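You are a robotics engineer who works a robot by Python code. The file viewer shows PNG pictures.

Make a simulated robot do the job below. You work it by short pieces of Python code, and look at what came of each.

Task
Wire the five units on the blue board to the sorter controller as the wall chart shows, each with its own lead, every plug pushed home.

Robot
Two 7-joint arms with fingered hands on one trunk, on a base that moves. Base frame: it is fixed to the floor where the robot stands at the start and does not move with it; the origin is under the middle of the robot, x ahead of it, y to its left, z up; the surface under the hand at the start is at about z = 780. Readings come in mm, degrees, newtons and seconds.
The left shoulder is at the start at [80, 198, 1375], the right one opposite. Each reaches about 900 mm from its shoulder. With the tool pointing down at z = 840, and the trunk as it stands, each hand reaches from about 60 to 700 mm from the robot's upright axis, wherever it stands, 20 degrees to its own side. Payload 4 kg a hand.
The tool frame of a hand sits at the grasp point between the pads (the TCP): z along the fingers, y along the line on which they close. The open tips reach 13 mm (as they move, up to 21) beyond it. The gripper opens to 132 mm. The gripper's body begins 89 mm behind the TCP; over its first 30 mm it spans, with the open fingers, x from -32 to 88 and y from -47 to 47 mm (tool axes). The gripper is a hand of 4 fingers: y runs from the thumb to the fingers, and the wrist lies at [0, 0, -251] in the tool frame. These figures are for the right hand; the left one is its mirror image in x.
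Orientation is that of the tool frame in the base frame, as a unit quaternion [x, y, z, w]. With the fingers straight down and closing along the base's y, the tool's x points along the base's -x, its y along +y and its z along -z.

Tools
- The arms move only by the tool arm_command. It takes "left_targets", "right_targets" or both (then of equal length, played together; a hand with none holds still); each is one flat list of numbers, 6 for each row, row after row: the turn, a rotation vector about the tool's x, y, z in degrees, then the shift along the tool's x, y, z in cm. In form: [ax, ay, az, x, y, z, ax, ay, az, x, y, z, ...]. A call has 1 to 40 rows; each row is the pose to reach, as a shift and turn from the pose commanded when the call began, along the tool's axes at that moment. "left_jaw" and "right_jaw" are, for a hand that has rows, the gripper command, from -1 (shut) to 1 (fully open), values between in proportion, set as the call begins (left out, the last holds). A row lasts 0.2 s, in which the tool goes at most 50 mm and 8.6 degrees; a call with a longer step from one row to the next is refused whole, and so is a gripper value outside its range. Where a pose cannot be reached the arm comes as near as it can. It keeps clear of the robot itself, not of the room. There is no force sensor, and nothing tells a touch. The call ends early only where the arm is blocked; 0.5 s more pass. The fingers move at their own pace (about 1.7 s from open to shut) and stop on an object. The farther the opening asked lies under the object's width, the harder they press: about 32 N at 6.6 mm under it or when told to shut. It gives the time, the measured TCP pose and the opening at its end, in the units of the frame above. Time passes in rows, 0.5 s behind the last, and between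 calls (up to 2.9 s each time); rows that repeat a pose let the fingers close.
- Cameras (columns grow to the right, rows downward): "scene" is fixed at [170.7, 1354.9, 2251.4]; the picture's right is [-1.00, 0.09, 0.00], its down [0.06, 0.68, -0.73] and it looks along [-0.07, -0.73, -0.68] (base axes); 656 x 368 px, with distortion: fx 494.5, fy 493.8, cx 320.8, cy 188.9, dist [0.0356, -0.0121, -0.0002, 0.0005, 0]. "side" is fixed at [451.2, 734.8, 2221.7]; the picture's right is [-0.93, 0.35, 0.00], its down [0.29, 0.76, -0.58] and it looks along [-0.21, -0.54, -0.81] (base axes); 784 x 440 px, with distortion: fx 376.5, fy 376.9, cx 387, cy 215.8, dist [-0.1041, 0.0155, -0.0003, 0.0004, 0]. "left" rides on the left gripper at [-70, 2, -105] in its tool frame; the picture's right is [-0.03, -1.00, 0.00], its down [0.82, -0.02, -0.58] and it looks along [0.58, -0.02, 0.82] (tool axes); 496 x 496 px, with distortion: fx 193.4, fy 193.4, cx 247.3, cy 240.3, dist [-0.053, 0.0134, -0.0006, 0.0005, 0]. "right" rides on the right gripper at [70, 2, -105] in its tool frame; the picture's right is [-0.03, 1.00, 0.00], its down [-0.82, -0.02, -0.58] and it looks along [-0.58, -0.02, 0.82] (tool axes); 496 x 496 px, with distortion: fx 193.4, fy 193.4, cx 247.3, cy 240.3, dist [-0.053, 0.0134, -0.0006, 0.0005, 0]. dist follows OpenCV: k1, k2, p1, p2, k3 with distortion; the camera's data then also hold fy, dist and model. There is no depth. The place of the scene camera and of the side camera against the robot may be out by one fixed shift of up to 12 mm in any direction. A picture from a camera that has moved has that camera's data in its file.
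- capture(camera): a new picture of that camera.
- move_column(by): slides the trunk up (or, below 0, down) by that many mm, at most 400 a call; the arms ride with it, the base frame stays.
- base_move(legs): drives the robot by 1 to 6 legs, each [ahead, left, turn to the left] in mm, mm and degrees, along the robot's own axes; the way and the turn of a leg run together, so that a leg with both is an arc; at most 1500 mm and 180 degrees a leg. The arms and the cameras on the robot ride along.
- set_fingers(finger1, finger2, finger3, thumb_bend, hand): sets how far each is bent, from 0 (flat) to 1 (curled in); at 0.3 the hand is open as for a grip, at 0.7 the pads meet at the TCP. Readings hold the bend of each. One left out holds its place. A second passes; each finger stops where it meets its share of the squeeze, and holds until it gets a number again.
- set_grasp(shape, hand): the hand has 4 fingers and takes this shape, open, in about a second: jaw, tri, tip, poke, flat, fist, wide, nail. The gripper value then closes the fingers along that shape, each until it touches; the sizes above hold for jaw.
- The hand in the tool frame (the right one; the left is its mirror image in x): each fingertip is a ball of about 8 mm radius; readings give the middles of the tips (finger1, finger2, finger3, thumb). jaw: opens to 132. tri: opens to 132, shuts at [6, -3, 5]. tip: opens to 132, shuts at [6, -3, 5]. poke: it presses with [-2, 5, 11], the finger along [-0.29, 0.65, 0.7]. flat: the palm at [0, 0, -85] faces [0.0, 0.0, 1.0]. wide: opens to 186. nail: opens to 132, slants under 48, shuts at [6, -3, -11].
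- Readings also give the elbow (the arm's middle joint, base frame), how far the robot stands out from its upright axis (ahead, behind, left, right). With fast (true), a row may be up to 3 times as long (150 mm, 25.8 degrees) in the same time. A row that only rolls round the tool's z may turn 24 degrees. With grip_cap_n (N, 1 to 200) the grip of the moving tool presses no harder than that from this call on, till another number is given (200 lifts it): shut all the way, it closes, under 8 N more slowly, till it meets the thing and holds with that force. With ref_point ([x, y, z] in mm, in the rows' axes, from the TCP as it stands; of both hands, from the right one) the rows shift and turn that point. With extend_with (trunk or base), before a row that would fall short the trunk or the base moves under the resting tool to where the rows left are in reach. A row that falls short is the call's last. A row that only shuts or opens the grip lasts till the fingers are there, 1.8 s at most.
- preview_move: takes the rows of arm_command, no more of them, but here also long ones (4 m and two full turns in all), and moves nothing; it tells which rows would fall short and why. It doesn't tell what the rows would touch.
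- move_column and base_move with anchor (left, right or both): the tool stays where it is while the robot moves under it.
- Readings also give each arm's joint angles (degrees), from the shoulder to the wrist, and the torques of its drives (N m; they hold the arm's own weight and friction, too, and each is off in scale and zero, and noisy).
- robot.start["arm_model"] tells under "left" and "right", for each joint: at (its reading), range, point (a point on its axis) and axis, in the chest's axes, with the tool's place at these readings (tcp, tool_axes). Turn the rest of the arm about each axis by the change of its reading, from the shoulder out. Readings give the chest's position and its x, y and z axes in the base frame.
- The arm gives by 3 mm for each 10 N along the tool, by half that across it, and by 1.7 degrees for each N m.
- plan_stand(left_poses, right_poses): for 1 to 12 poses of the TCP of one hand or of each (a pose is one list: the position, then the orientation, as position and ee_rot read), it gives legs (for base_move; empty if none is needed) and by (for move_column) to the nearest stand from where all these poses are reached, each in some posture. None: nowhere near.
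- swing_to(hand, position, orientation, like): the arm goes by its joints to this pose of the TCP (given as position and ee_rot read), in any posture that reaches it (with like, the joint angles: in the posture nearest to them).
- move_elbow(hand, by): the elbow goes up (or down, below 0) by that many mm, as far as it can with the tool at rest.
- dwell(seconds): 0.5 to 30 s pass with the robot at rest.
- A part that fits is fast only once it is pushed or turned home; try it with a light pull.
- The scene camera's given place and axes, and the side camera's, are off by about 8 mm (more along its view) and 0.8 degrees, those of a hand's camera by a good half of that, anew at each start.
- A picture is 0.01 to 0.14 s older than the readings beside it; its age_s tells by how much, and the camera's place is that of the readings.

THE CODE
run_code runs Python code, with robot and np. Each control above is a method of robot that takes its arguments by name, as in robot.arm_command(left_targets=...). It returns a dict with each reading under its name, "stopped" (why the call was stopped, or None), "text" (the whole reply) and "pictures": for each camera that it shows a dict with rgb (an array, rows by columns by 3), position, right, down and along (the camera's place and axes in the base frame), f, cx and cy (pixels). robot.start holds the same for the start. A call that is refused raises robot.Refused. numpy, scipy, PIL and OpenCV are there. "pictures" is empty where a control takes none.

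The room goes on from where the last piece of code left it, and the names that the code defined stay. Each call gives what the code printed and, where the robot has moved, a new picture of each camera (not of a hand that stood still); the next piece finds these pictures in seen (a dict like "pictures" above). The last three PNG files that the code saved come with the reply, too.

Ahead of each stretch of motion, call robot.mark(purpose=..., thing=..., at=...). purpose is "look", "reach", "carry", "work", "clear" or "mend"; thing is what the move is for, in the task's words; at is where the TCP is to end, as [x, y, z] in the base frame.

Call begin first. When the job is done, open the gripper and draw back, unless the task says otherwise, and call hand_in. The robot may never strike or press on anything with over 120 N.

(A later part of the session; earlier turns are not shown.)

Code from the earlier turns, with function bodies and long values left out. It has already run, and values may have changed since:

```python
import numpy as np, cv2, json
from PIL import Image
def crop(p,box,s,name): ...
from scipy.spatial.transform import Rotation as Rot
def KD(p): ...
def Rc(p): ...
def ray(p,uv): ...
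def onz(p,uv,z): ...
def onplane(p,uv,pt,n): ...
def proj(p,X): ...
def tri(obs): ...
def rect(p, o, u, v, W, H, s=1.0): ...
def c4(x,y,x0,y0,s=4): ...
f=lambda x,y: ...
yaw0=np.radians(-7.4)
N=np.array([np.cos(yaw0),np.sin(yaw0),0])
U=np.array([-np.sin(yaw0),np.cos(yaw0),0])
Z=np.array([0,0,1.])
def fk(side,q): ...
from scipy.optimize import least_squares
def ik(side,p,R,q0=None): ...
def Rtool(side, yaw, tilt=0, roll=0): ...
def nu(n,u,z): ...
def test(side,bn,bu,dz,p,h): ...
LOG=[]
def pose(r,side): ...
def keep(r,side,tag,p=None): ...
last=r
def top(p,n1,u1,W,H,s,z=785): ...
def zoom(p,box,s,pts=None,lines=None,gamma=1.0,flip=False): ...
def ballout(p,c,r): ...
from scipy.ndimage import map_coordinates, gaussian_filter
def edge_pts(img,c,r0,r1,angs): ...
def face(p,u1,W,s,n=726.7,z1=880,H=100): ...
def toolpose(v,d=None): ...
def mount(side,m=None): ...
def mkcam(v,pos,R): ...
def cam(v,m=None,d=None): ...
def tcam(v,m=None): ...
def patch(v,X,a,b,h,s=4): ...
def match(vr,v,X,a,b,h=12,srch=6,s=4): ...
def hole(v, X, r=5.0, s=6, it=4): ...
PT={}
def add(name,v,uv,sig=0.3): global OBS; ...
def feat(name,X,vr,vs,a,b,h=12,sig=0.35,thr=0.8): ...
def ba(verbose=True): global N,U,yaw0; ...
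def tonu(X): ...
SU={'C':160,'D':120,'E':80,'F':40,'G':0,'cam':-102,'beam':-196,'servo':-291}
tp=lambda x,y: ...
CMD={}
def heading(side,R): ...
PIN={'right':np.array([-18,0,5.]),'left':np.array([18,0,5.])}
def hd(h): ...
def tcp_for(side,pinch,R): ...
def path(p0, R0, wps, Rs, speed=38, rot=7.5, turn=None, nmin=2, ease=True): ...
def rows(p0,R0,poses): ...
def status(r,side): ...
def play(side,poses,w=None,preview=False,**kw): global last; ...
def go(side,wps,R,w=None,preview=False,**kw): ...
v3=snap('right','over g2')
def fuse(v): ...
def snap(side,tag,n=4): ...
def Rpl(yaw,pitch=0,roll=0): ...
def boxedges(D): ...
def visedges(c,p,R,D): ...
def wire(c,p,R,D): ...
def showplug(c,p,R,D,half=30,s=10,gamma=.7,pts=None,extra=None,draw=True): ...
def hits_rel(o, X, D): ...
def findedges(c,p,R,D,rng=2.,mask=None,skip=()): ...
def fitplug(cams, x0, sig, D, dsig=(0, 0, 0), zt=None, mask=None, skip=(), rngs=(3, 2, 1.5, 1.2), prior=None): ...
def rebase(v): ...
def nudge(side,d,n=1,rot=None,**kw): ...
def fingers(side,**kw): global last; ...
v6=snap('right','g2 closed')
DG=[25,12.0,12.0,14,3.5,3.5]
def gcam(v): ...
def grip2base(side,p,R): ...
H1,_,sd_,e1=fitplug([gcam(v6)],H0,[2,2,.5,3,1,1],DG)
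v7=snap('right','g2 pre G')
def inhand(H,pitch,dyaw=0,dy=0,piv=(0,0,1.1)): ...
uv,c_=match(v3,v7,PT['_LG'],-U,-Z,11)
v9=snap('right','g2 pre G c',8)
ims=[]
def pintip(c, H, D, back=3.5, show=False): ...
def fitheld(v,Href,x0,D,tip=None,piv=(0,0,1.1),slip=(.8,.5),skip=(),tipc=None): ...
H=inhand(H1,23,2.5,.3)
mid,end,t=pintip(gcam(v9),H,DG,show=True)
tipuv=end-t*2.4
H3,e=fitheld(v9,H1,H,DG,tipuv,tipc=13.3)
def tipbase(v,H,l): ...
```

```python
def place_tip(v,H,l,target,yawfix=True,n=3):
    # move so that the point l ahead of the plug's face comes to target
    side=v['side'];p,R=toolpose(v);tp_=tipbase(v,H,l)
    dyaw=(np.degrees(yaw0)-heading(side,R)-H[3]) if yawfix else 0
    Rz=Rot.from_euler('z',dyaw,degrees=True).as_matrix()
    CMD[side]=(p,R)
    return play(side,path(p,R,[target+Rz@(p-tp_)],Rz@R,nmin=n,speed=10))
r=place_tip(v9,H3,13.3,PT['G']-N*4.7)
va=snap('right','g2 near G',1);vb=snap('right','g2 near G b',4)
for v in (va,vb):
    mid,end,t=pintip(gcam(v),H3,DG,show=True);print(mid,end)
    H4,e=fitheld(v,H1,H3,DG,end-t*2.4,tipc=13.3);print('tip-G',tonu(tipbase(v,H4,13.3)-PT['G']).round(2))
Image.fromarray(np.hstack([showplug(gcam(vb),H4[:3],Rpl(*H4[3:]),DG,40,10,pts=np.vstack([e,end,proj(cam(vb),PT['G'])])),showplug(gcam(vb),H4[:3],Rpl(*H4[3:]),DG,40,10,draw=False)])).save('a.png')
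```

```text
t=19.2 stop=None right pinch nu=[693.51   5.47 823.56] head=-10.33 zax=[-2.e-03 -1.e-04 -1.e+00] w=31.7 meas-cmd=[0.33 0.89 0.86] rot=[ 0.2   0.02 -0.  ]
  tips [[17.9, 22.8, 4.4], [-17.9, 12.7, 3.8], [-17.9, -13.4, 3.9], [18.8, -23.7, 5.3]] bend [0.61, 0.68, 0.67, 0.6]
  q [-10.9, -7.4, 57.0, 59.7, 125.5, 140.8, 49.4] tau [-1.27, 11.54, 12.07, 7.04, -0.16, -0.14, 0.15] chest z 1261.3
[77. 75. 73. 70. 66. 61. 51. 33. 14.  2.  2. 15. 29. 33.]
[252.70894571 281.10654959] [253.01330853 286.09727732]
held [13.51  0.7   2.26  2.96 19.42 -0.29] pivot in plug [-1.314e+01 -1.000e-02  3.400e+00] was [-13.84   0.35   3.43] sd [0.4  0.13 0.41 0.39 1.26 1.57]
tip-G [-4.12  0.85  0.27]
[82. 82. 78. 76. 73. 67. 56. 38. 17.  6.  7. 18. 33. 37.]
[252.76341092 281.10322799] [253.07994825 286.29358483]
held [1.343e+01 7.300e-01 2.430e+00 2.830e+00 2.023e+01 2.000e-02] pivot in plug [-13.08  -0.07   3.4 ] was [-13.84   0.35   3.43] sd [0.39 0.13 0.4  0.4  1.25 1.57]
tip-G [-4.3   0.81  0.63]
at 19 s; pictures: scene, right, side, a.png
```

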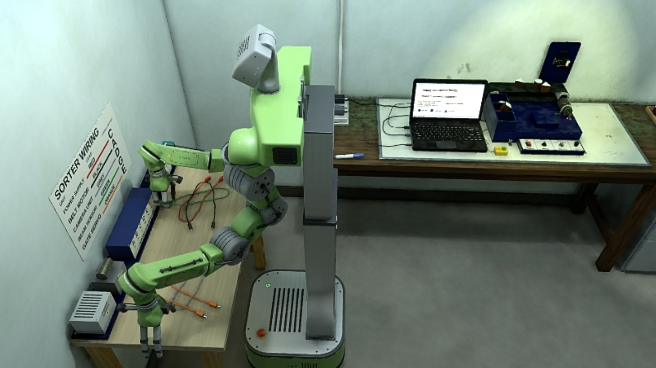

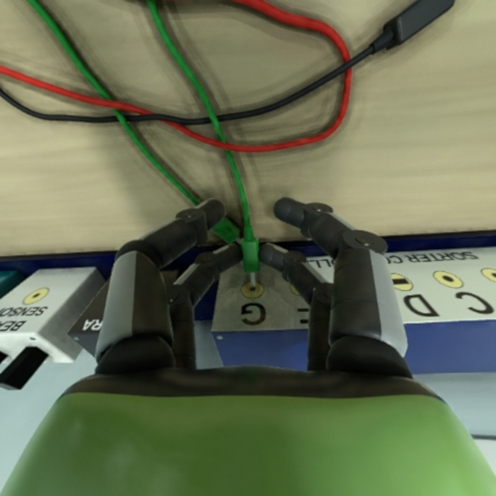

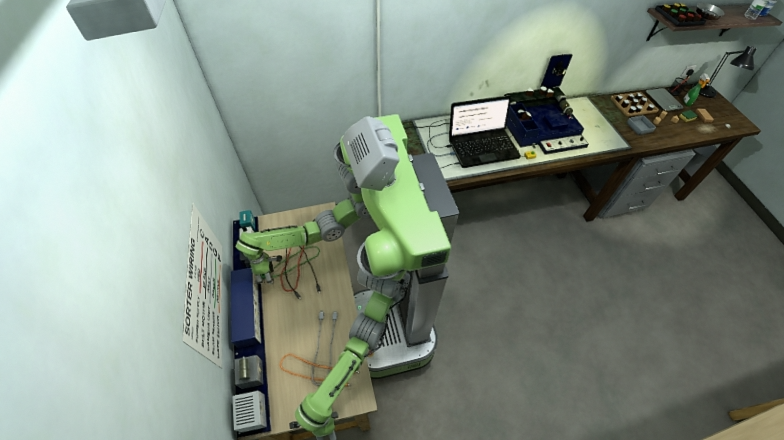

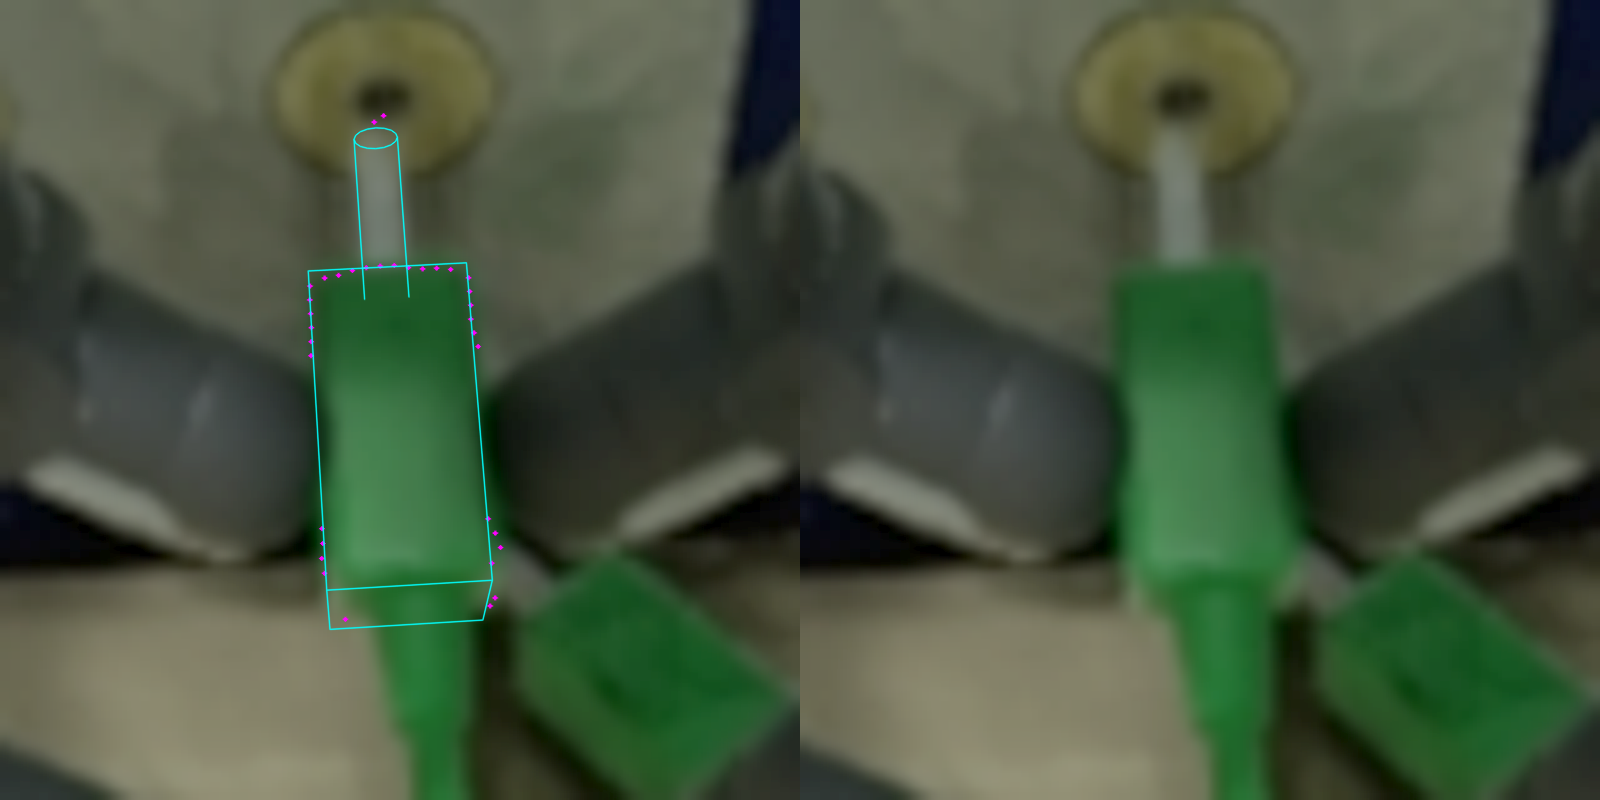

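```python
def disc(v,X,R0=9.6,s=8,skipdown=35):
    # centre of the yellow disc by its rim, in pixels (the rim under a pin is left out)
    X=np.array(X,float)
    for it in range(2):
        A=patch(v,X,-U,-Z,15,s).astype(float);yl=(A[...,:2].mean(2)-A[...,2])/(A.mean(2)+15);g=A[...,:2].mean(2)
        pts=[]
        for a in range(0,360,8):
            if abs(a-90)<skipdown: continue
            d=np.array([np.cos(np.radians(a)),np.sin(np.radians(a))]);rs=np.arange(6,14,.05);q=(15+rs[:,None]*d)*s
            y=gaussian_filter(map_coordinates(yl,[q[:,1],q[:,0]],order=1),10,mode='nearest');gr=-np.gradient(y);j=gr.argmax()
            if gr[j]*20>.03 and 0<j<len(rs)-1: pts.append(rs[j]*d)
        pts=np.array(pts)
        f_=least_squares(lambda x:np.r_[np.linalg.norm(pts-x[:2],axis=1)-x[2]],[0,0,R0],loss='cauchy',f_scale=.3)
        X=X-U*f_.x[0]-Z*f_.x[1]
    return proj(cam(v),X),f_.x[2],len(pts)
def localize(v,obs,verbose=True):
    X=np.array([PT[k] for k in obs]);uv=np.array([obs[k] for k in obs])
    def res(d): return np.r_[((proj(cam(v,None,d),X)-uv)/.25).ravel(),d/[.5,.5,.5,.06,.06,.06]]
    s=least_squares(res,np.zeros(6),loss='soft_l1',f_scale=2);v['d']=s.x
    if verbose: print('loc',tonu(s.x[:3]).round(2),dict(zip(obs,(s.fun[:-6].reshape(-1,2)*.25).round(2).tolist())))
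for v in (v7,v9,vb): print(hole(v,PT['G'],r=4),disc(v,PT['G']))
ob={k:hole(vb,PT[k],r=8 if k=='D' else 5) for k in ['C','D','beam']};ob['G']=hole(vb,PT['G'],r=4)
ob['_LG']=match(v7,vb,PT['_LG'],-U,-Z,11)[0]
localize(vb,ob)
print('tip-G',tonu(tipbase(vb,H4,13.3)-PT['G']).round(2))
print('seen hole - G',tonu(onplane(cam(vb),ob['G'],PT['G'],N)-PT['G']).round(2))
Image.fromarray(np.vstack([face(cam(v),280,530,3,n=724.2) for v in (v7,vb)])).save('b.png')
```

```text
[252.12950672 288.64451166] (array([252.03954577, 289.05092032]), np.float64(9.491430268213291), 36)
[252.07006888 288.73881925] (array([252.04592418, 289.12427807]), np.float64(9.515835475645895), 36)
[252.18361434 288.51345728] (array([252.12305347, 288.75587243]), np.float64(9.494150209567858), 36)
loc [-0.72  0.02 -0.87] {'C': [0.22, 0.0], 'D': [-0.28, -0.08], 'beam': [0.03, 0.01], 'G': [-0.02, -0.18], '_LG': [0.03, 0.06]}
tip-G [-5.02  0.85 -0.25]
seen hole - G [0.   0.02 0.19]
at 19 s; pictures: b.png
```

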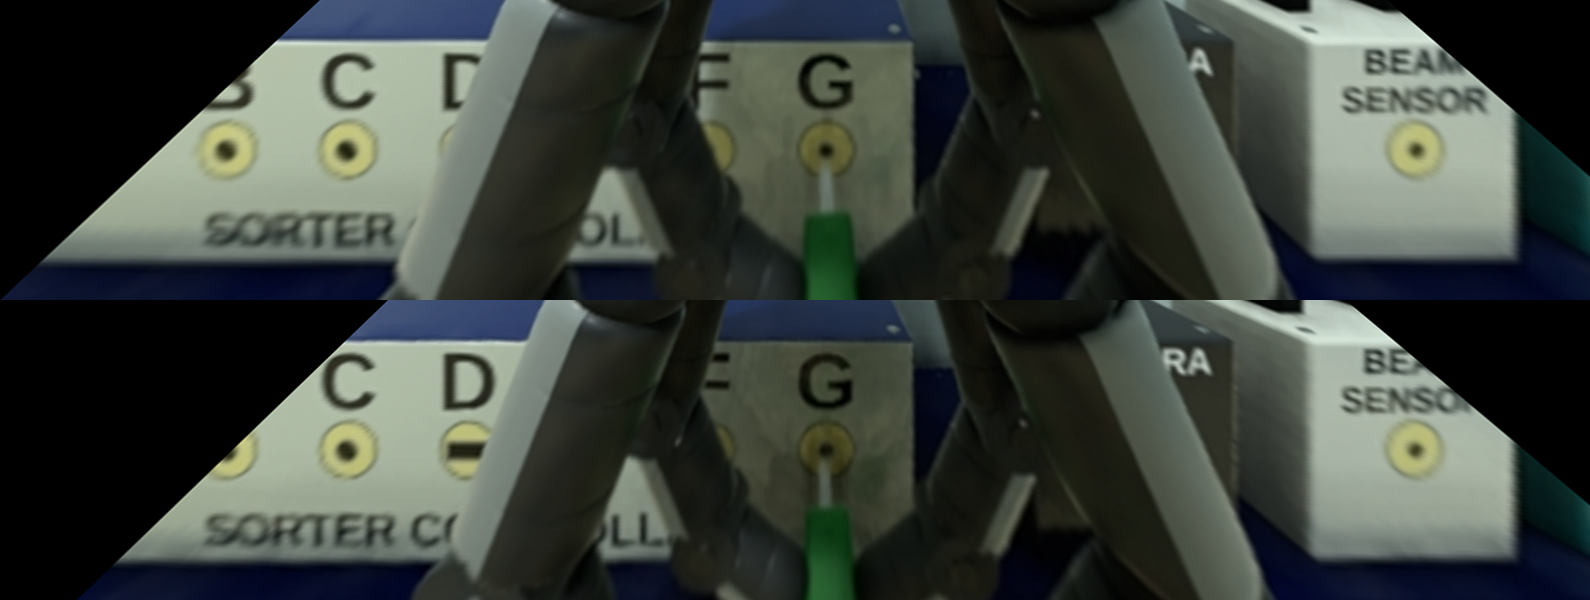

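```python
robot.mark(purpose='work',thing='green lead plug into socket G',at=(PT['G']-N*31+Z*7).tolist())
d=PT['G']+N*1.2-Z*0.2-tipbase(vb,H4,13.3);print(tonu(d))
CMD['right']=toolpose(vb);p,R=CMD['right']
lat=d-N*(d@N)
r=play('right',[(p+lat+N*(d@N)*k,R) for k in (.3,.7,1)])
vc=snap('right','g2 engaged',4)
ob={k:hole(vc,PT[k],r=8 if k=='D' else 5) for k in ['C','D','beam']};ob['_LG']=match(v7,vc,PT['_LG'],-U,-Z,11)[0]
print(disc(vc,PT['G']))
localize(vc,ob)
print('tip-G if rigid',tonu(tipbase(vc,H4,13.3)-PT['G']).round(2))
Image.fromarray(np.hstack([showplug(gcam(vc),H4[:3],Rpl(*H4[3:]),DG,40,10,pts=[proj(cam(vc),PT['G'])]),showplug(gcam(vc),H4[:3],Rpl(*H4[3:]),DG,40,10,draw=False)])).save('a.png')
```

```text
[ 6.22151968 -0.8525558   0.04629422]
t=20.5 stop=None right pinch nu=[699.52   5.1  823.76] head=-10.33 zax=[-2.e-03 -1.e-04 -1.e+00] w=31.7 meas-cmd=[0.1  0.63 1.09] rot=[ 0.08  0.   -0.02]
  tips [[17.9, 22.8, 4.4], [-17.9, 12.7, 3.8], [-17.9, -13.4, 3.9], [18.8, -23.7, 5.3]] bend [0.61, 0.68, 0.67, 0.6]
  q [-10.7, -5.8, 56.1, 58.7, 125.8, 140.3, 49.5] tau [-0.47, 13.05, 12.67, 7.16, -0.21, -0.67, 0.05] chest z 1261.3
(array([252.82985514, 283.49939914]), np.float64(9.537689342971868), 36)
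loc [-0.03  0.28 -0.9 ] {'C': [-0.18, -0.02], 'D': [0.21, -0.11], 'beam': [0.07, 0.06], '_LG': [-0.03, -0.0]}
tip-G if rigid [0.97 0.03 0.04]
at 21 s; pictures: scene, right, side, a.png
```

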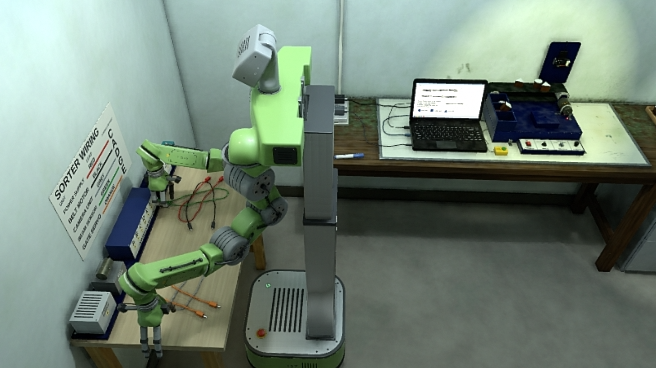

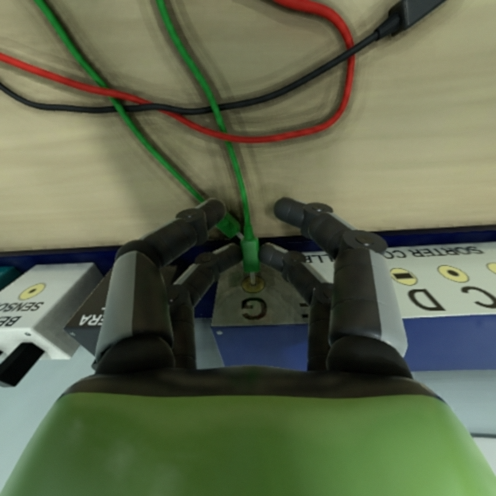

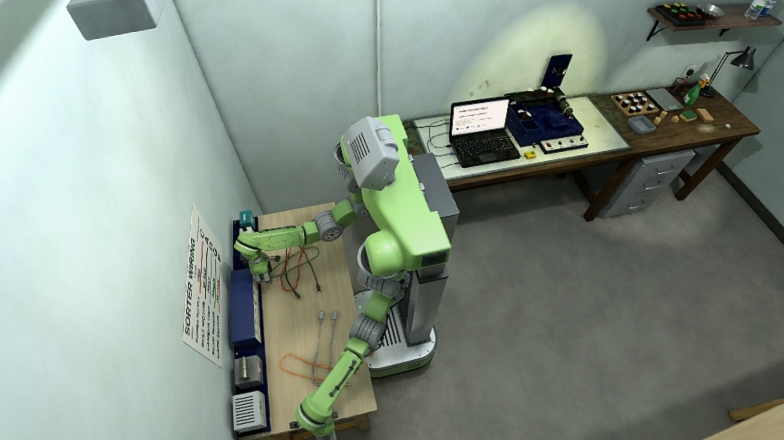

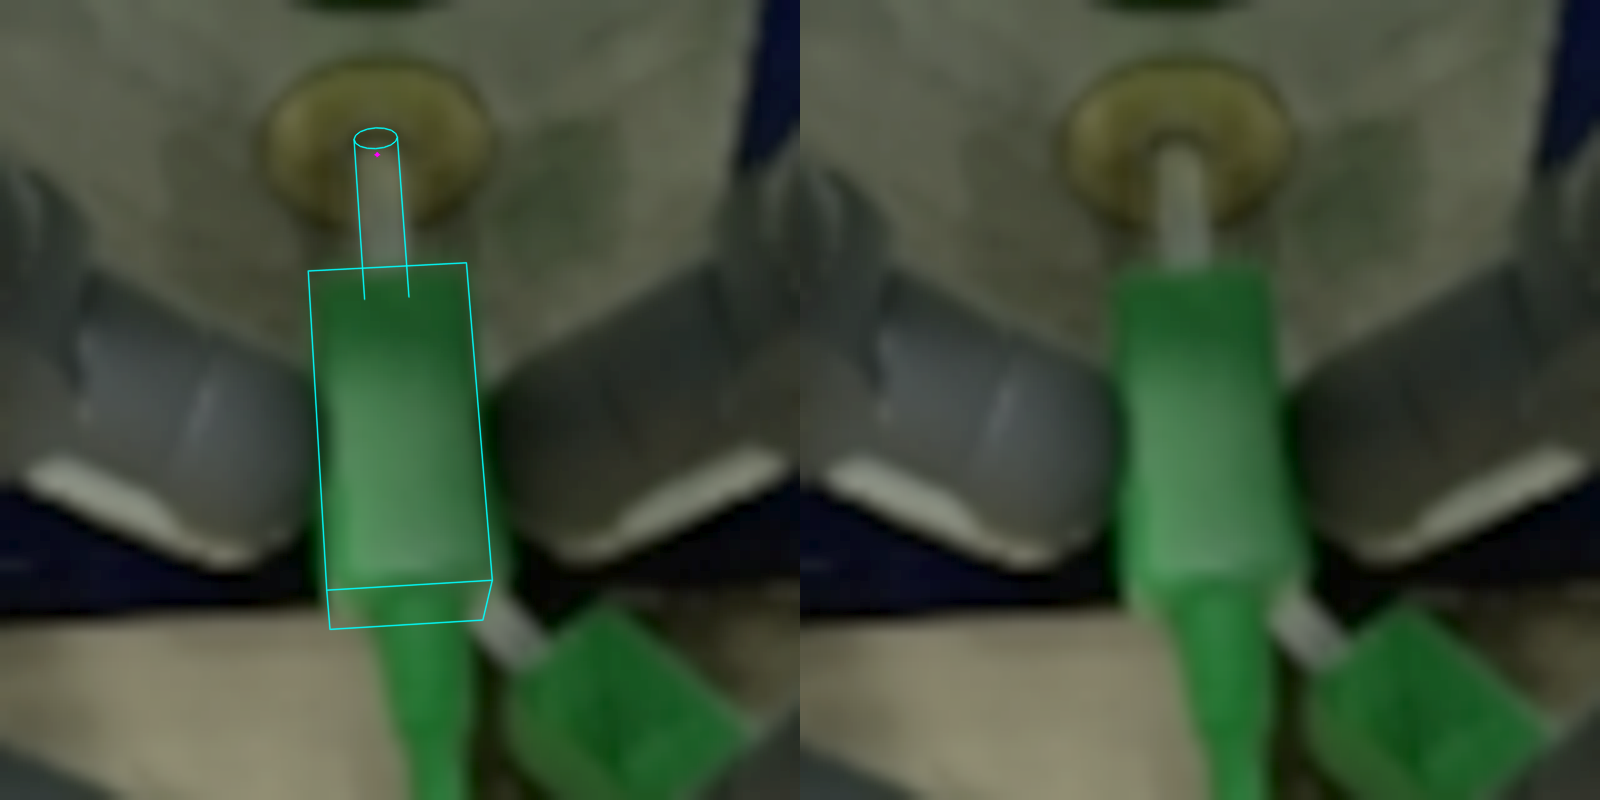

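```python
def pivot_in_plug(H,piv=(0,0,1.1)): return Rpl(*H[3:]).T@(np.array(piv)-H[:3])
def arc_offsets(H,l,sched):
    # hand shifts (from the present pose) that put the tip at depth ds further in with pitch phi
    a=pivot_in_plug(H)-[l,0,0];o=[]
    def rel(phi): v=Rpl(0,phi)@a;return N*v[0]+Z*v[2]
    return [N*ds+rel(phi)-rel(H[4]) for ds,phi in sched]
p,R=CMD['right']
off=arc_offsets(H4,13.3,[(.6,15),(1.3,10),(2.3,5),(3.8,1),(6.5,0),(9,0)]);print([tonu(o).round(1) for o in off])
r=play('right',[(p+o,R) for o in off])
vd=snap('right','g2 in',4)
ob={k:hole(vd,PT[k],r=8 if k=='D' else 5) for k in ['C','D','beam']};ob['_LG']=match(v7,vd,PT['_LG'],-U,-Z,11)[0]
localize(vd,ob);print('seen-cmd',tonu(toolpose(vd)[0]-CMD['right'][0]).round(2))
H5,e=fitheld(vd,H4,inhand(H4,0),DG);print('face-G',tonu(tipbase(vd,H5,0)-PT['G']).round(2))
Image.fromarray(np.hstack([showplug(gcam(vd),H5[:3],Rpl(*H5[3:]),DG,40,10,pts=np.vstack([e,proj(cam(vd),PT['G'])])),showplug(gcam(vd),H5[:3],Rpl(*H5[3:]),DG,40,10,draw=False)])).save('a.png')
```

```text
[array([0.2, 0. , 2.4]), array([0.7, 0. , 4.7]), array([1.7, 0. , 7. ]), array([ 3.3, -0. ,  8.9]), array([6.1, 0. , 9.3]), array([8.6, 0. , 9.3])]
t=22.6 stop=None right pinch nu=[708.34   4.82 832.46] head=-10.33 zax=[-2.e-03 -1.e-04 -1.e+00] w=31.7 meas-cmd=[0.37 0.35 0.46] rot=[ 0.08  0.   -0.02]
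  tips [[17.9, 22.8, 4.4], [-18.1, 12.5, 3.8], [-17.9, -13.4, 3.9], [18.8, -23.7, 5.3]] bend [0.61, 0.68, 0.68, 0.6]
  q [-10.4, -3.6, 56.6, 56.7, 124.9, 141.5, 48.4] tau [-0.67, 12.22, 12.65, 7.12, -0.22, -0.36, 0.08] chest z 1261.3
loc [-0.05 -0.18 -0.42] {'C': [-0.16, 0.05], 'D': [0.2, -0.08], 'beam': [0.04, -0.02], '_LG': [-0.09, -0.0]}
seen-cmd [0.05 0.18 0.6 ]
held [12.01  1.63 -4.45  5.02 -8.94 -0.27] pivot in plug [-12.82  -0.59   3.6 ] was [-13.08  -0.07   3.4 ] sd [0.51 0.67 0.8  1.6  3.98 1.29]
face-G [-4.08  1.04 -1.71]
at 23 s; pictures: scene, right, side, a.png
```

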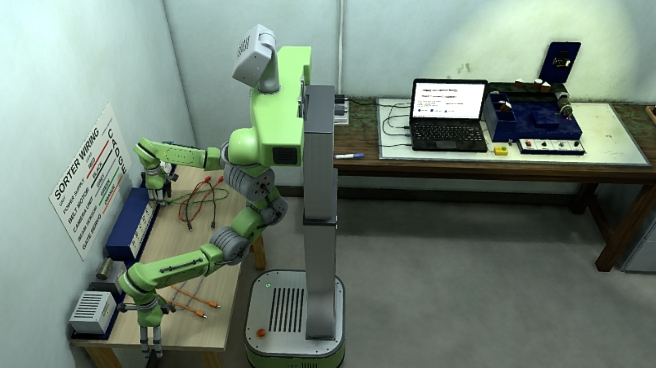

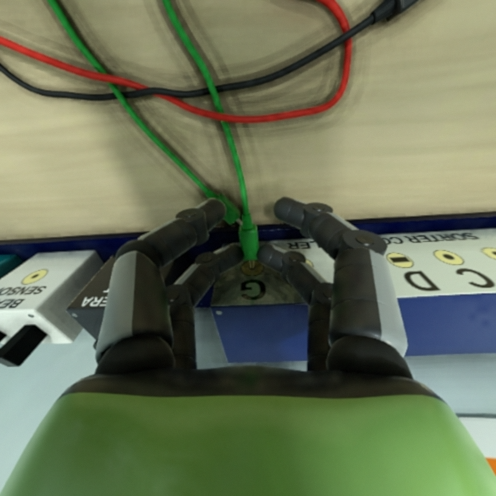

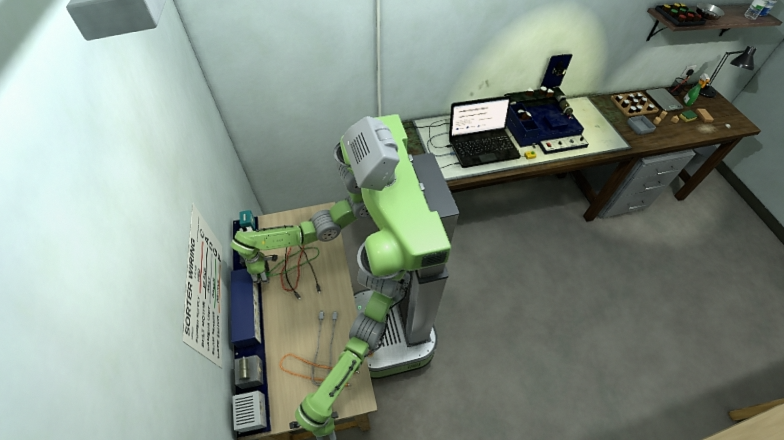

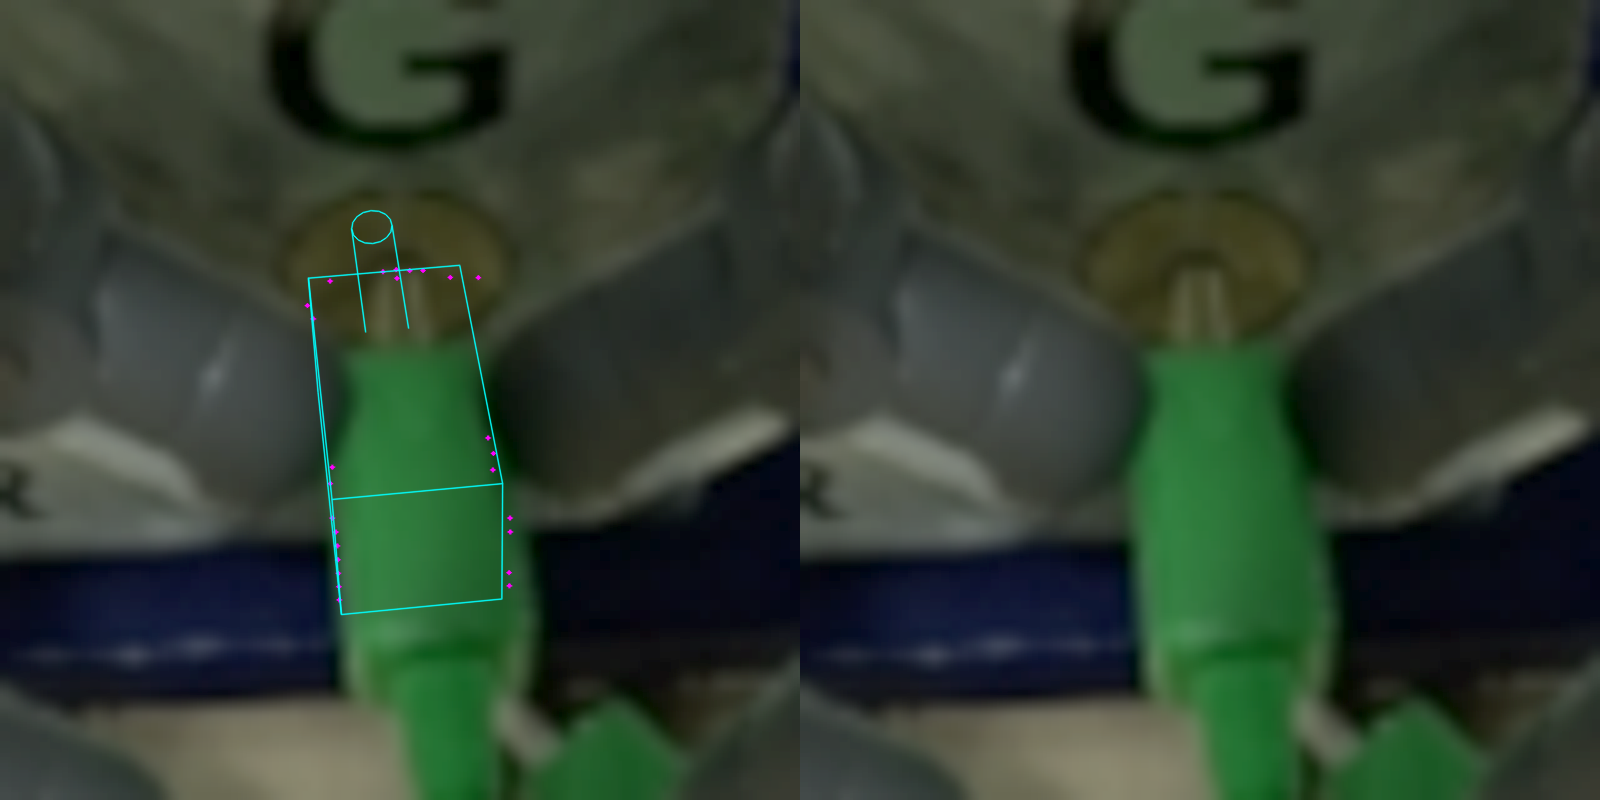

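```python
ve=snap('right','g2 in b',6);ve['d']=vd['d']
ims=[]
pg,Rg=grip2base('right',*toolpose(ve));Gg=Rg.T@(PT['G']-pg);print('hole in grip frame',Gg.round(2))
for ex,pt in [(9,0),(10,7),(11,14)]:
    Rr=Rpl(3.5,pt);H=np.r_[Gg-Rr[:,0]*ex,3.5,pt,0]
    ims.append(showplug(gcam(ve),H[:3],Rr,DG,40,7,gamma=.55,extra=[proj(gcam(ve),H[:3]+np.array([[-35,-3,0],[-35,3,0]])@Rr.T)]))
ims.append(showplug(gcam(ve),H[:3],Rr,DG,40,7,gamma=.55,draw=False))
Image.fromarray(np.vstack([np.hstack(ims[:2]),np.hstack(ims[2:])])).save('a.png')
for x in LOG: print(x['clock'],x['right_joint torques'],x['right_fingertips'][1:3])
```

```text
hole in grip frame [16.12  0.75 -2.74]
6.5 [-0.87, 6.57, 11.47, 7.03, -0.08, -0.18, 0.12] [[-17.7, 21.6, 5.1], [-17.7, -21.8, 4.7]]
7.8 [-0.58, 6.1, 10.43, 6.76, -0.1, -0.29, 0.12] [[-18.0, 22.8, 5.1], [-18.4, -23.5, 5.2]]
8.1 [-0.57, 5.69, 8.75, 5.47, -0.16, -0.42, 0.12] [[-18.0, 22.8, 5.1], [-18.4, -23.5, 5.2]]
9.0 [-0.92, 5.24, 9.06, 5.87, -0.14, -0.38, 0.09] [[-17.9, 12.7, 3.8], [-17.9, -13.4, 3.9]]
11.2 [-1.47, 10.43, 12.14, 7.07, -0.05, -0.23, 0.12] [[-17.9, 12.7, 3.8], [-17.9, -13.4, 3.9]]
19.2 [-1.27, 11.54, 12.07, 7.04, -0.16, -0.14, 0.15] [[-17.9, 12.7, 3.8], [-17.9, -13.4, 3.9]]
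20.5 [-0.47, 13.05, 12.67, 7.16, -0.21, -0.67, 0.05] [[-17.9, 12.7, 3.8], [-17.9, -13.4, 3.9]]
22.6 [-0.67, 12.22, 12.65, 7.12, -0.22, -0.36, 0.08] [[-18.1, 12.5, 3.8], [-17.9, -13.4, 3.9]]
at 23 s; pictures: a.png
```

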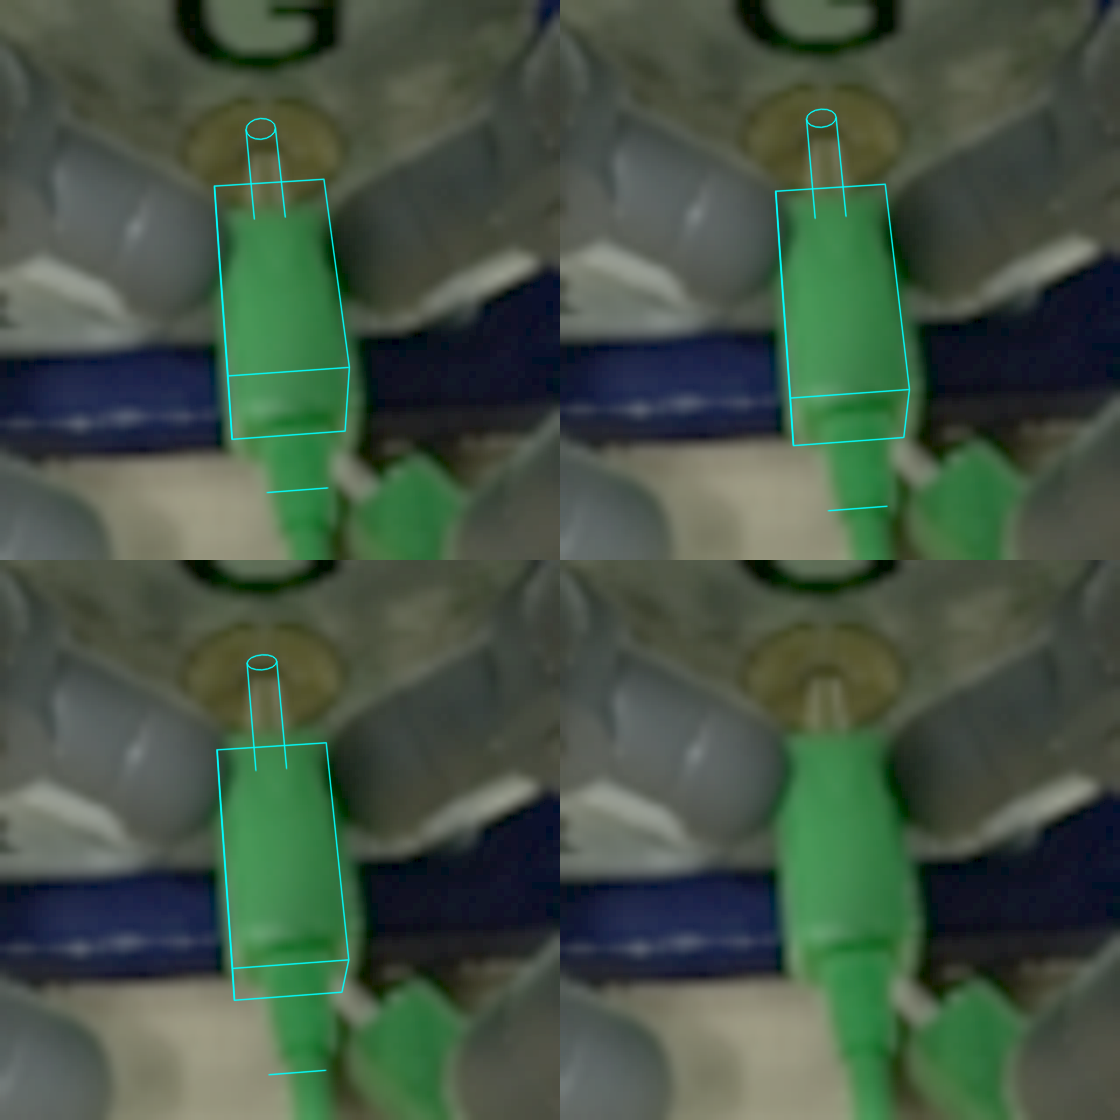

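```python
def fitinhole(v,sock,ex,pt,yw,D,mask=None):
    pg,Rg=grip2base(v['side'],*toolpose(v));Gg=Rg.T@(PT[sock]-pg);c=gcam(v)
    Rr=Rpl(yw,pt);x0=np.r_[Gg-Rr[:,0]*ex,yw,pt,0]
    def prior(x):
        l=Rpl(*x[3:6]).T@(Gg-x[:3]);return l[1:]/.3
    H,_,sd_,e=fitplug([c],x0,[5,3,5,4,15,2],D,mask=mask,prior=prior,rngs=(2.5,1.5,1.2))
    l=Rpl(*H[3:]).T@(Gg-H[:3]);print('pose',H.round(2),'hole in plug',l.round(2),'pivot',pivot_in_plug(H).round(2),'sd',sd_[:6].round(2))
    return H,e[0]
ims=[]
for ex,pt in [(12,2),(12,8)]:
    H6,e=fitinhole(ve,'G',ex,pt,3.5,DG,mask=lambda u,X:X[0]>-13 and abs(X[1])>3.5)
    ims.append(showplug(gcam(ve),H6[:3],Rpl(*H6[3:]),DG,40,10,gamma=.55,pts=e,extra=[proj(gcam(ve),H6[:3]+np.array([[-35,-3,0],[-35,3,0]])@Rpl(*H6[3:]).T)]))
Image.fromarray(np.hstack(ims)).save('a.png')
def jac(side,q):
    p,R,_=fk(side,q);J=[]
    for i in range(7):
        qq=np.array(q,float);qq[i]+=.01;p2,R2,_=fk(side,qq);J.append(((p2+R2@PIN[side])-(p+R@PIN[side]))/np.radians(.01)/1000)
    return np.array(J)
print(jac('right',last['right_joint angles']).round(3))
```

```text
pose [ 1.49 -0.13 -2.31  3.76 -1.46  3.78] hole in plug [14.67 -0.08 -0.05] pivot [-1.56  0.45  3.35] sd [1.06 0.17 0.59 0.55 2.03 1.05]
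pose [ 1.75 -0.13 -2.43  3.84 -0.98  3.76] hole in plug [14.4  -0.09 -0.05] pivot [-1.8   0.48  3.48] sd [0.98 0.18 0.55 0.55 1.92 1.  ]
[[ 0.079 -0.455 -0.   ]
 [ 0.42   0.077  0.463]
 [ 0.255  0.046  0.473]
 [ 0.184  0.034  0.317]
 [-0.043  0.243 -0.004]
 [-0.158  0.147 -0.012]
 [-0.001 -0.018 -0.   ]]
at 23 s; pictures: a.png
```

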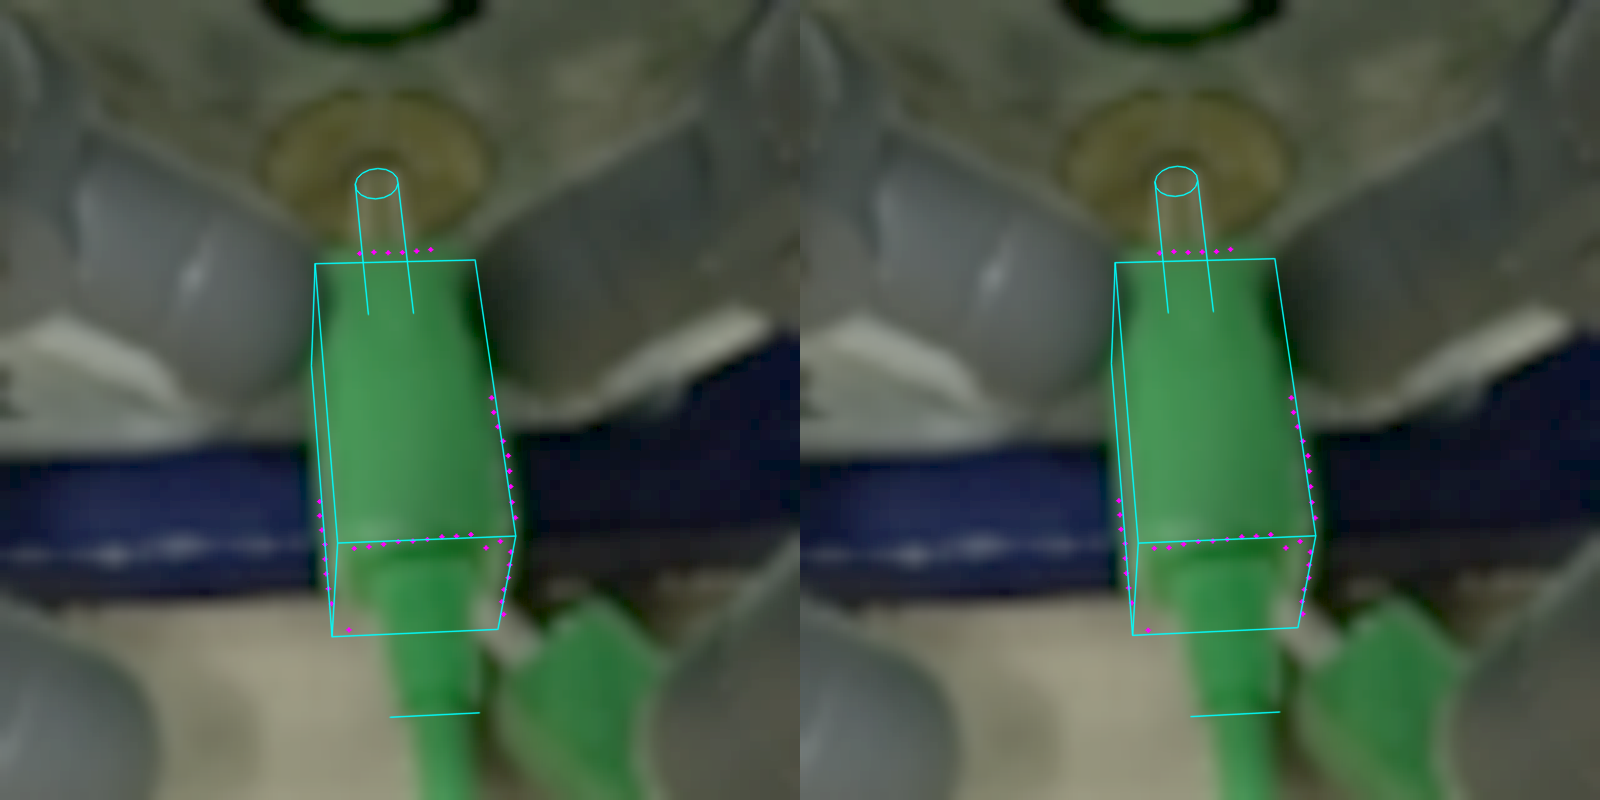

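```python
Image.fromarray(top(cam(ve),730,170,300,180,4)).save('b.png')
R=Rtool('right',np.degrees(yaw0)+4);p0=grip2base('right',*CMD['right'])[0]
tg=nu(684,36,789.6)
robot.mark(purpose='mend',thing='green lead plug, new grip',at=tcp_for('right',tg,R).tolist())
r=go('right',[p0-N*24,nu(684,30,815),tg],R,speed=14)
vf=snap('right','g2 down',4)
Image.fromarray(zoom(vf,(170,160,330,320),7,gamma=.7,flip=True)).save('a.png')
```

```text
t=24.3 stop=None right pinch nu=[684.96  36.08 790.74] head=-3.90 zax=[ 0.0022 -0.0018 -1.    ] w=31.7 meas-cmd=[0.95 0.07 1.1 ] rot=[-0.1  -0.13  0.05]
  tips [[17.9, 22.8, 4.4], [-18.1, 12.5, 3.8], [-17.9, -13.4, 3.9], [18.8, -23.7, 5.3]] bend [0.61, 0.68, 0.68, 0.6]
  q [-15.0, -6.4, 50.5, 61.8, 130.2, 134.0, 51.9] tau [-0.75, 9.81, 10.6, 6.31, 0.01, -0.04, 0.12] chest z 1261.4
at 24 s; pictures: scene, right, side, b.png, a.png
```

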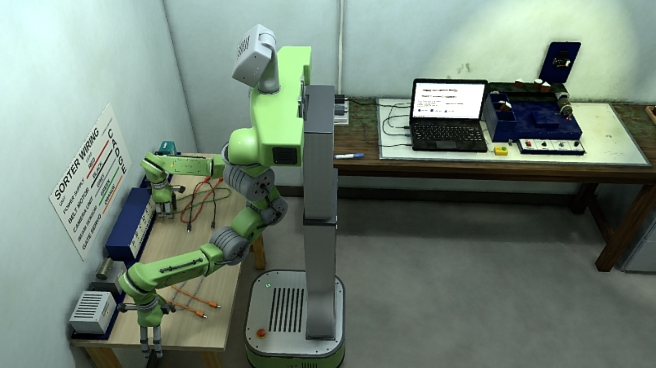

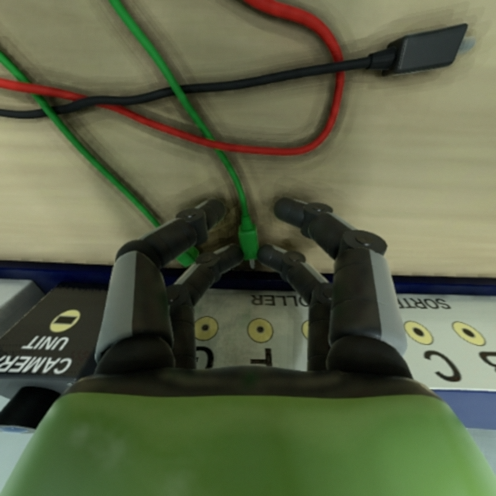

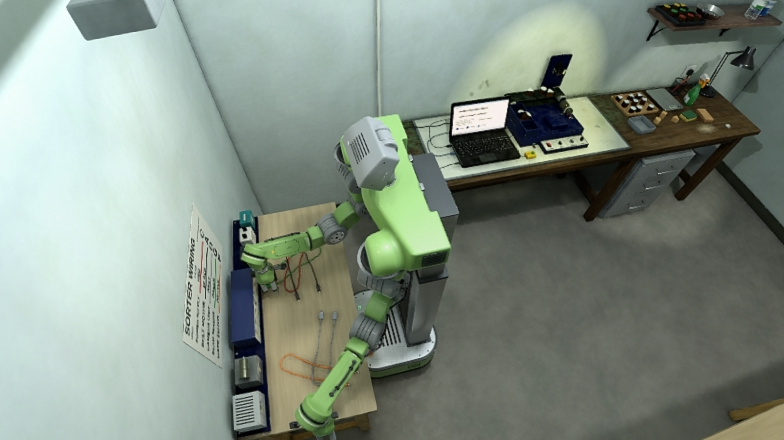

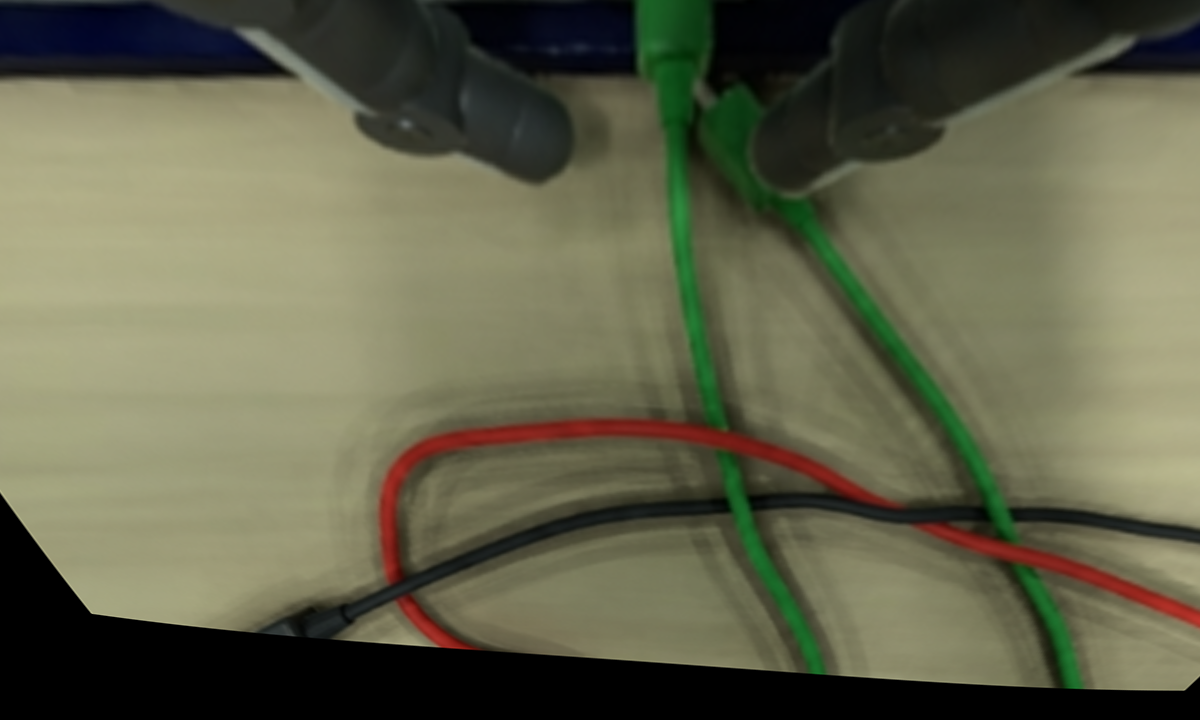

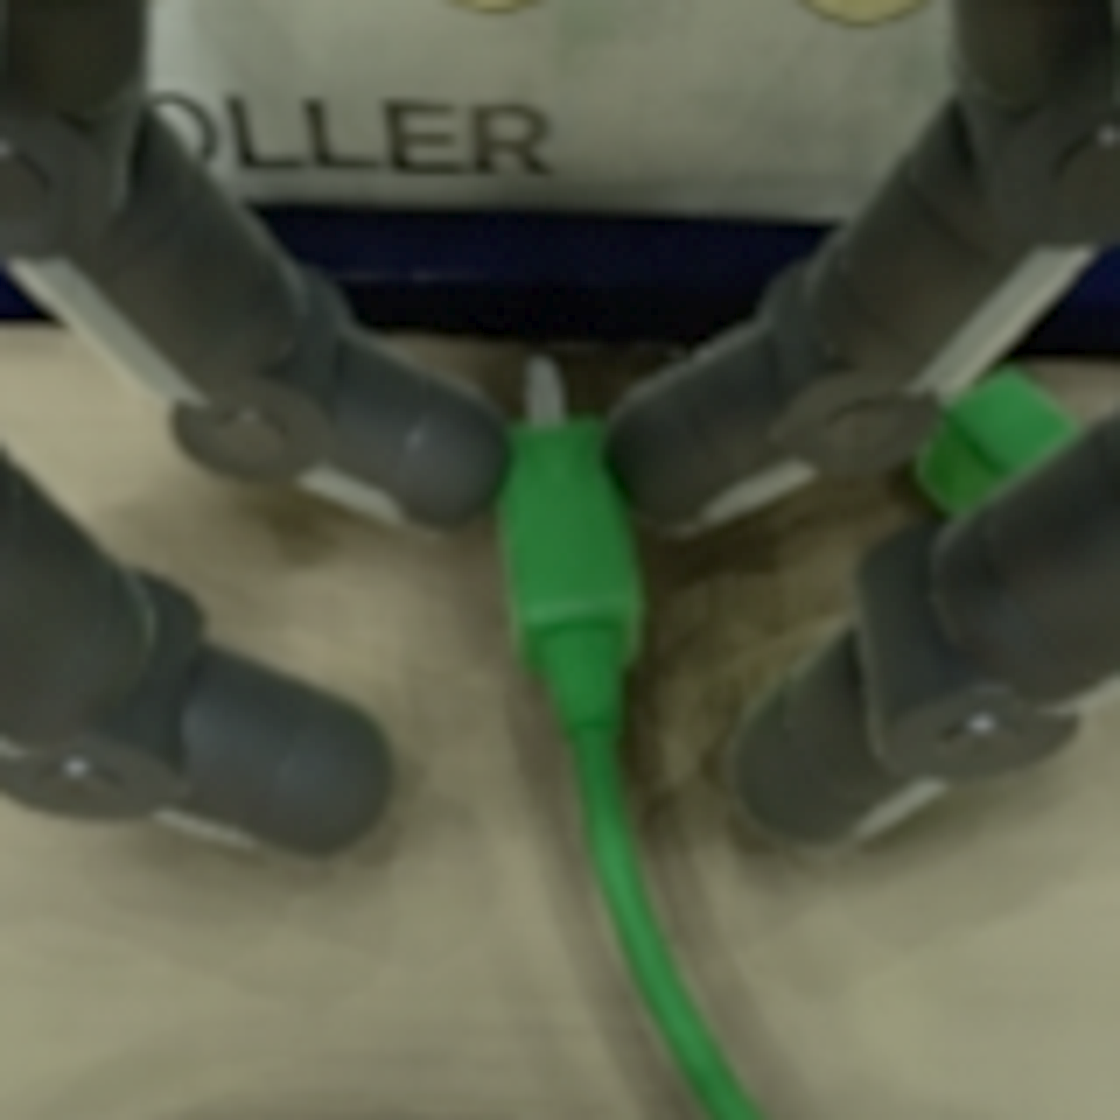

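```python
p,R=CMD['right'];h=heading('right',R)
R2=Rtool('right',h+8);g=p+R@PIN['right']-hd(h+7)*16.5-Z*0.9
p2=tcp_for('right',g,R2)
r=play('right',[(p,R)]+path(p,R,[p2],R2,speed=10),w=24)
vg=snap('right','g2 regrip',4)
H0,_,sd_,e0=fitplug([gcam(vg)],[19.5,0,-2.5,0,0,0],[5,4,.3,6,.5,.5],DG,rngs=(4,3,2,1.5));print('open',H0.round(2),sd_.round(2))
Image.fromarray(np.hstack([showplug(gcam(vg),H0[:3],Rpl(*H0[3:]),DG,55,7,pts=e0[0]),showplug(gcam(vg),H0[:3],Rpl(*H0[3:]),DG,55,7,draw=False)])).save('a.png')
```

```text
t=25.5 stop=None right pinch nu=[668.87  33.51 790.07] head=4.01 zax=[ 0.0043 -0.0013 -1.    ] w=25.0 meas-cmd=[1.05 0.68 1.3 ] rot=[-0.07 -0.25 -0.03]
  tips [[18.8, 19.9, 5.1], [-18.0, 20.1, 5.0], [-17.2, -20.4, 4.9], [17.2, -19.5, 5.0]] bend [0.63, 0.63, 0.63, 0.62]
  q [-14.9, -11.4, 53.5, 64.1, 129.9, 134.3, 43.6] tau [-1.19, 9.74, 10.93, 6.09, -0.25, -0.01, 0.01] chest z 1261.3
open [ 2.206e+01 -7.000e-01 -2.480e+00  4.800e-01 -3.000e-02  1.000e-02] [0.39 0.18 0.29 0.67 0.48 0.49 0.   0.   0.  ]
at 26 s; pictures: scene, right, side, a.png
```

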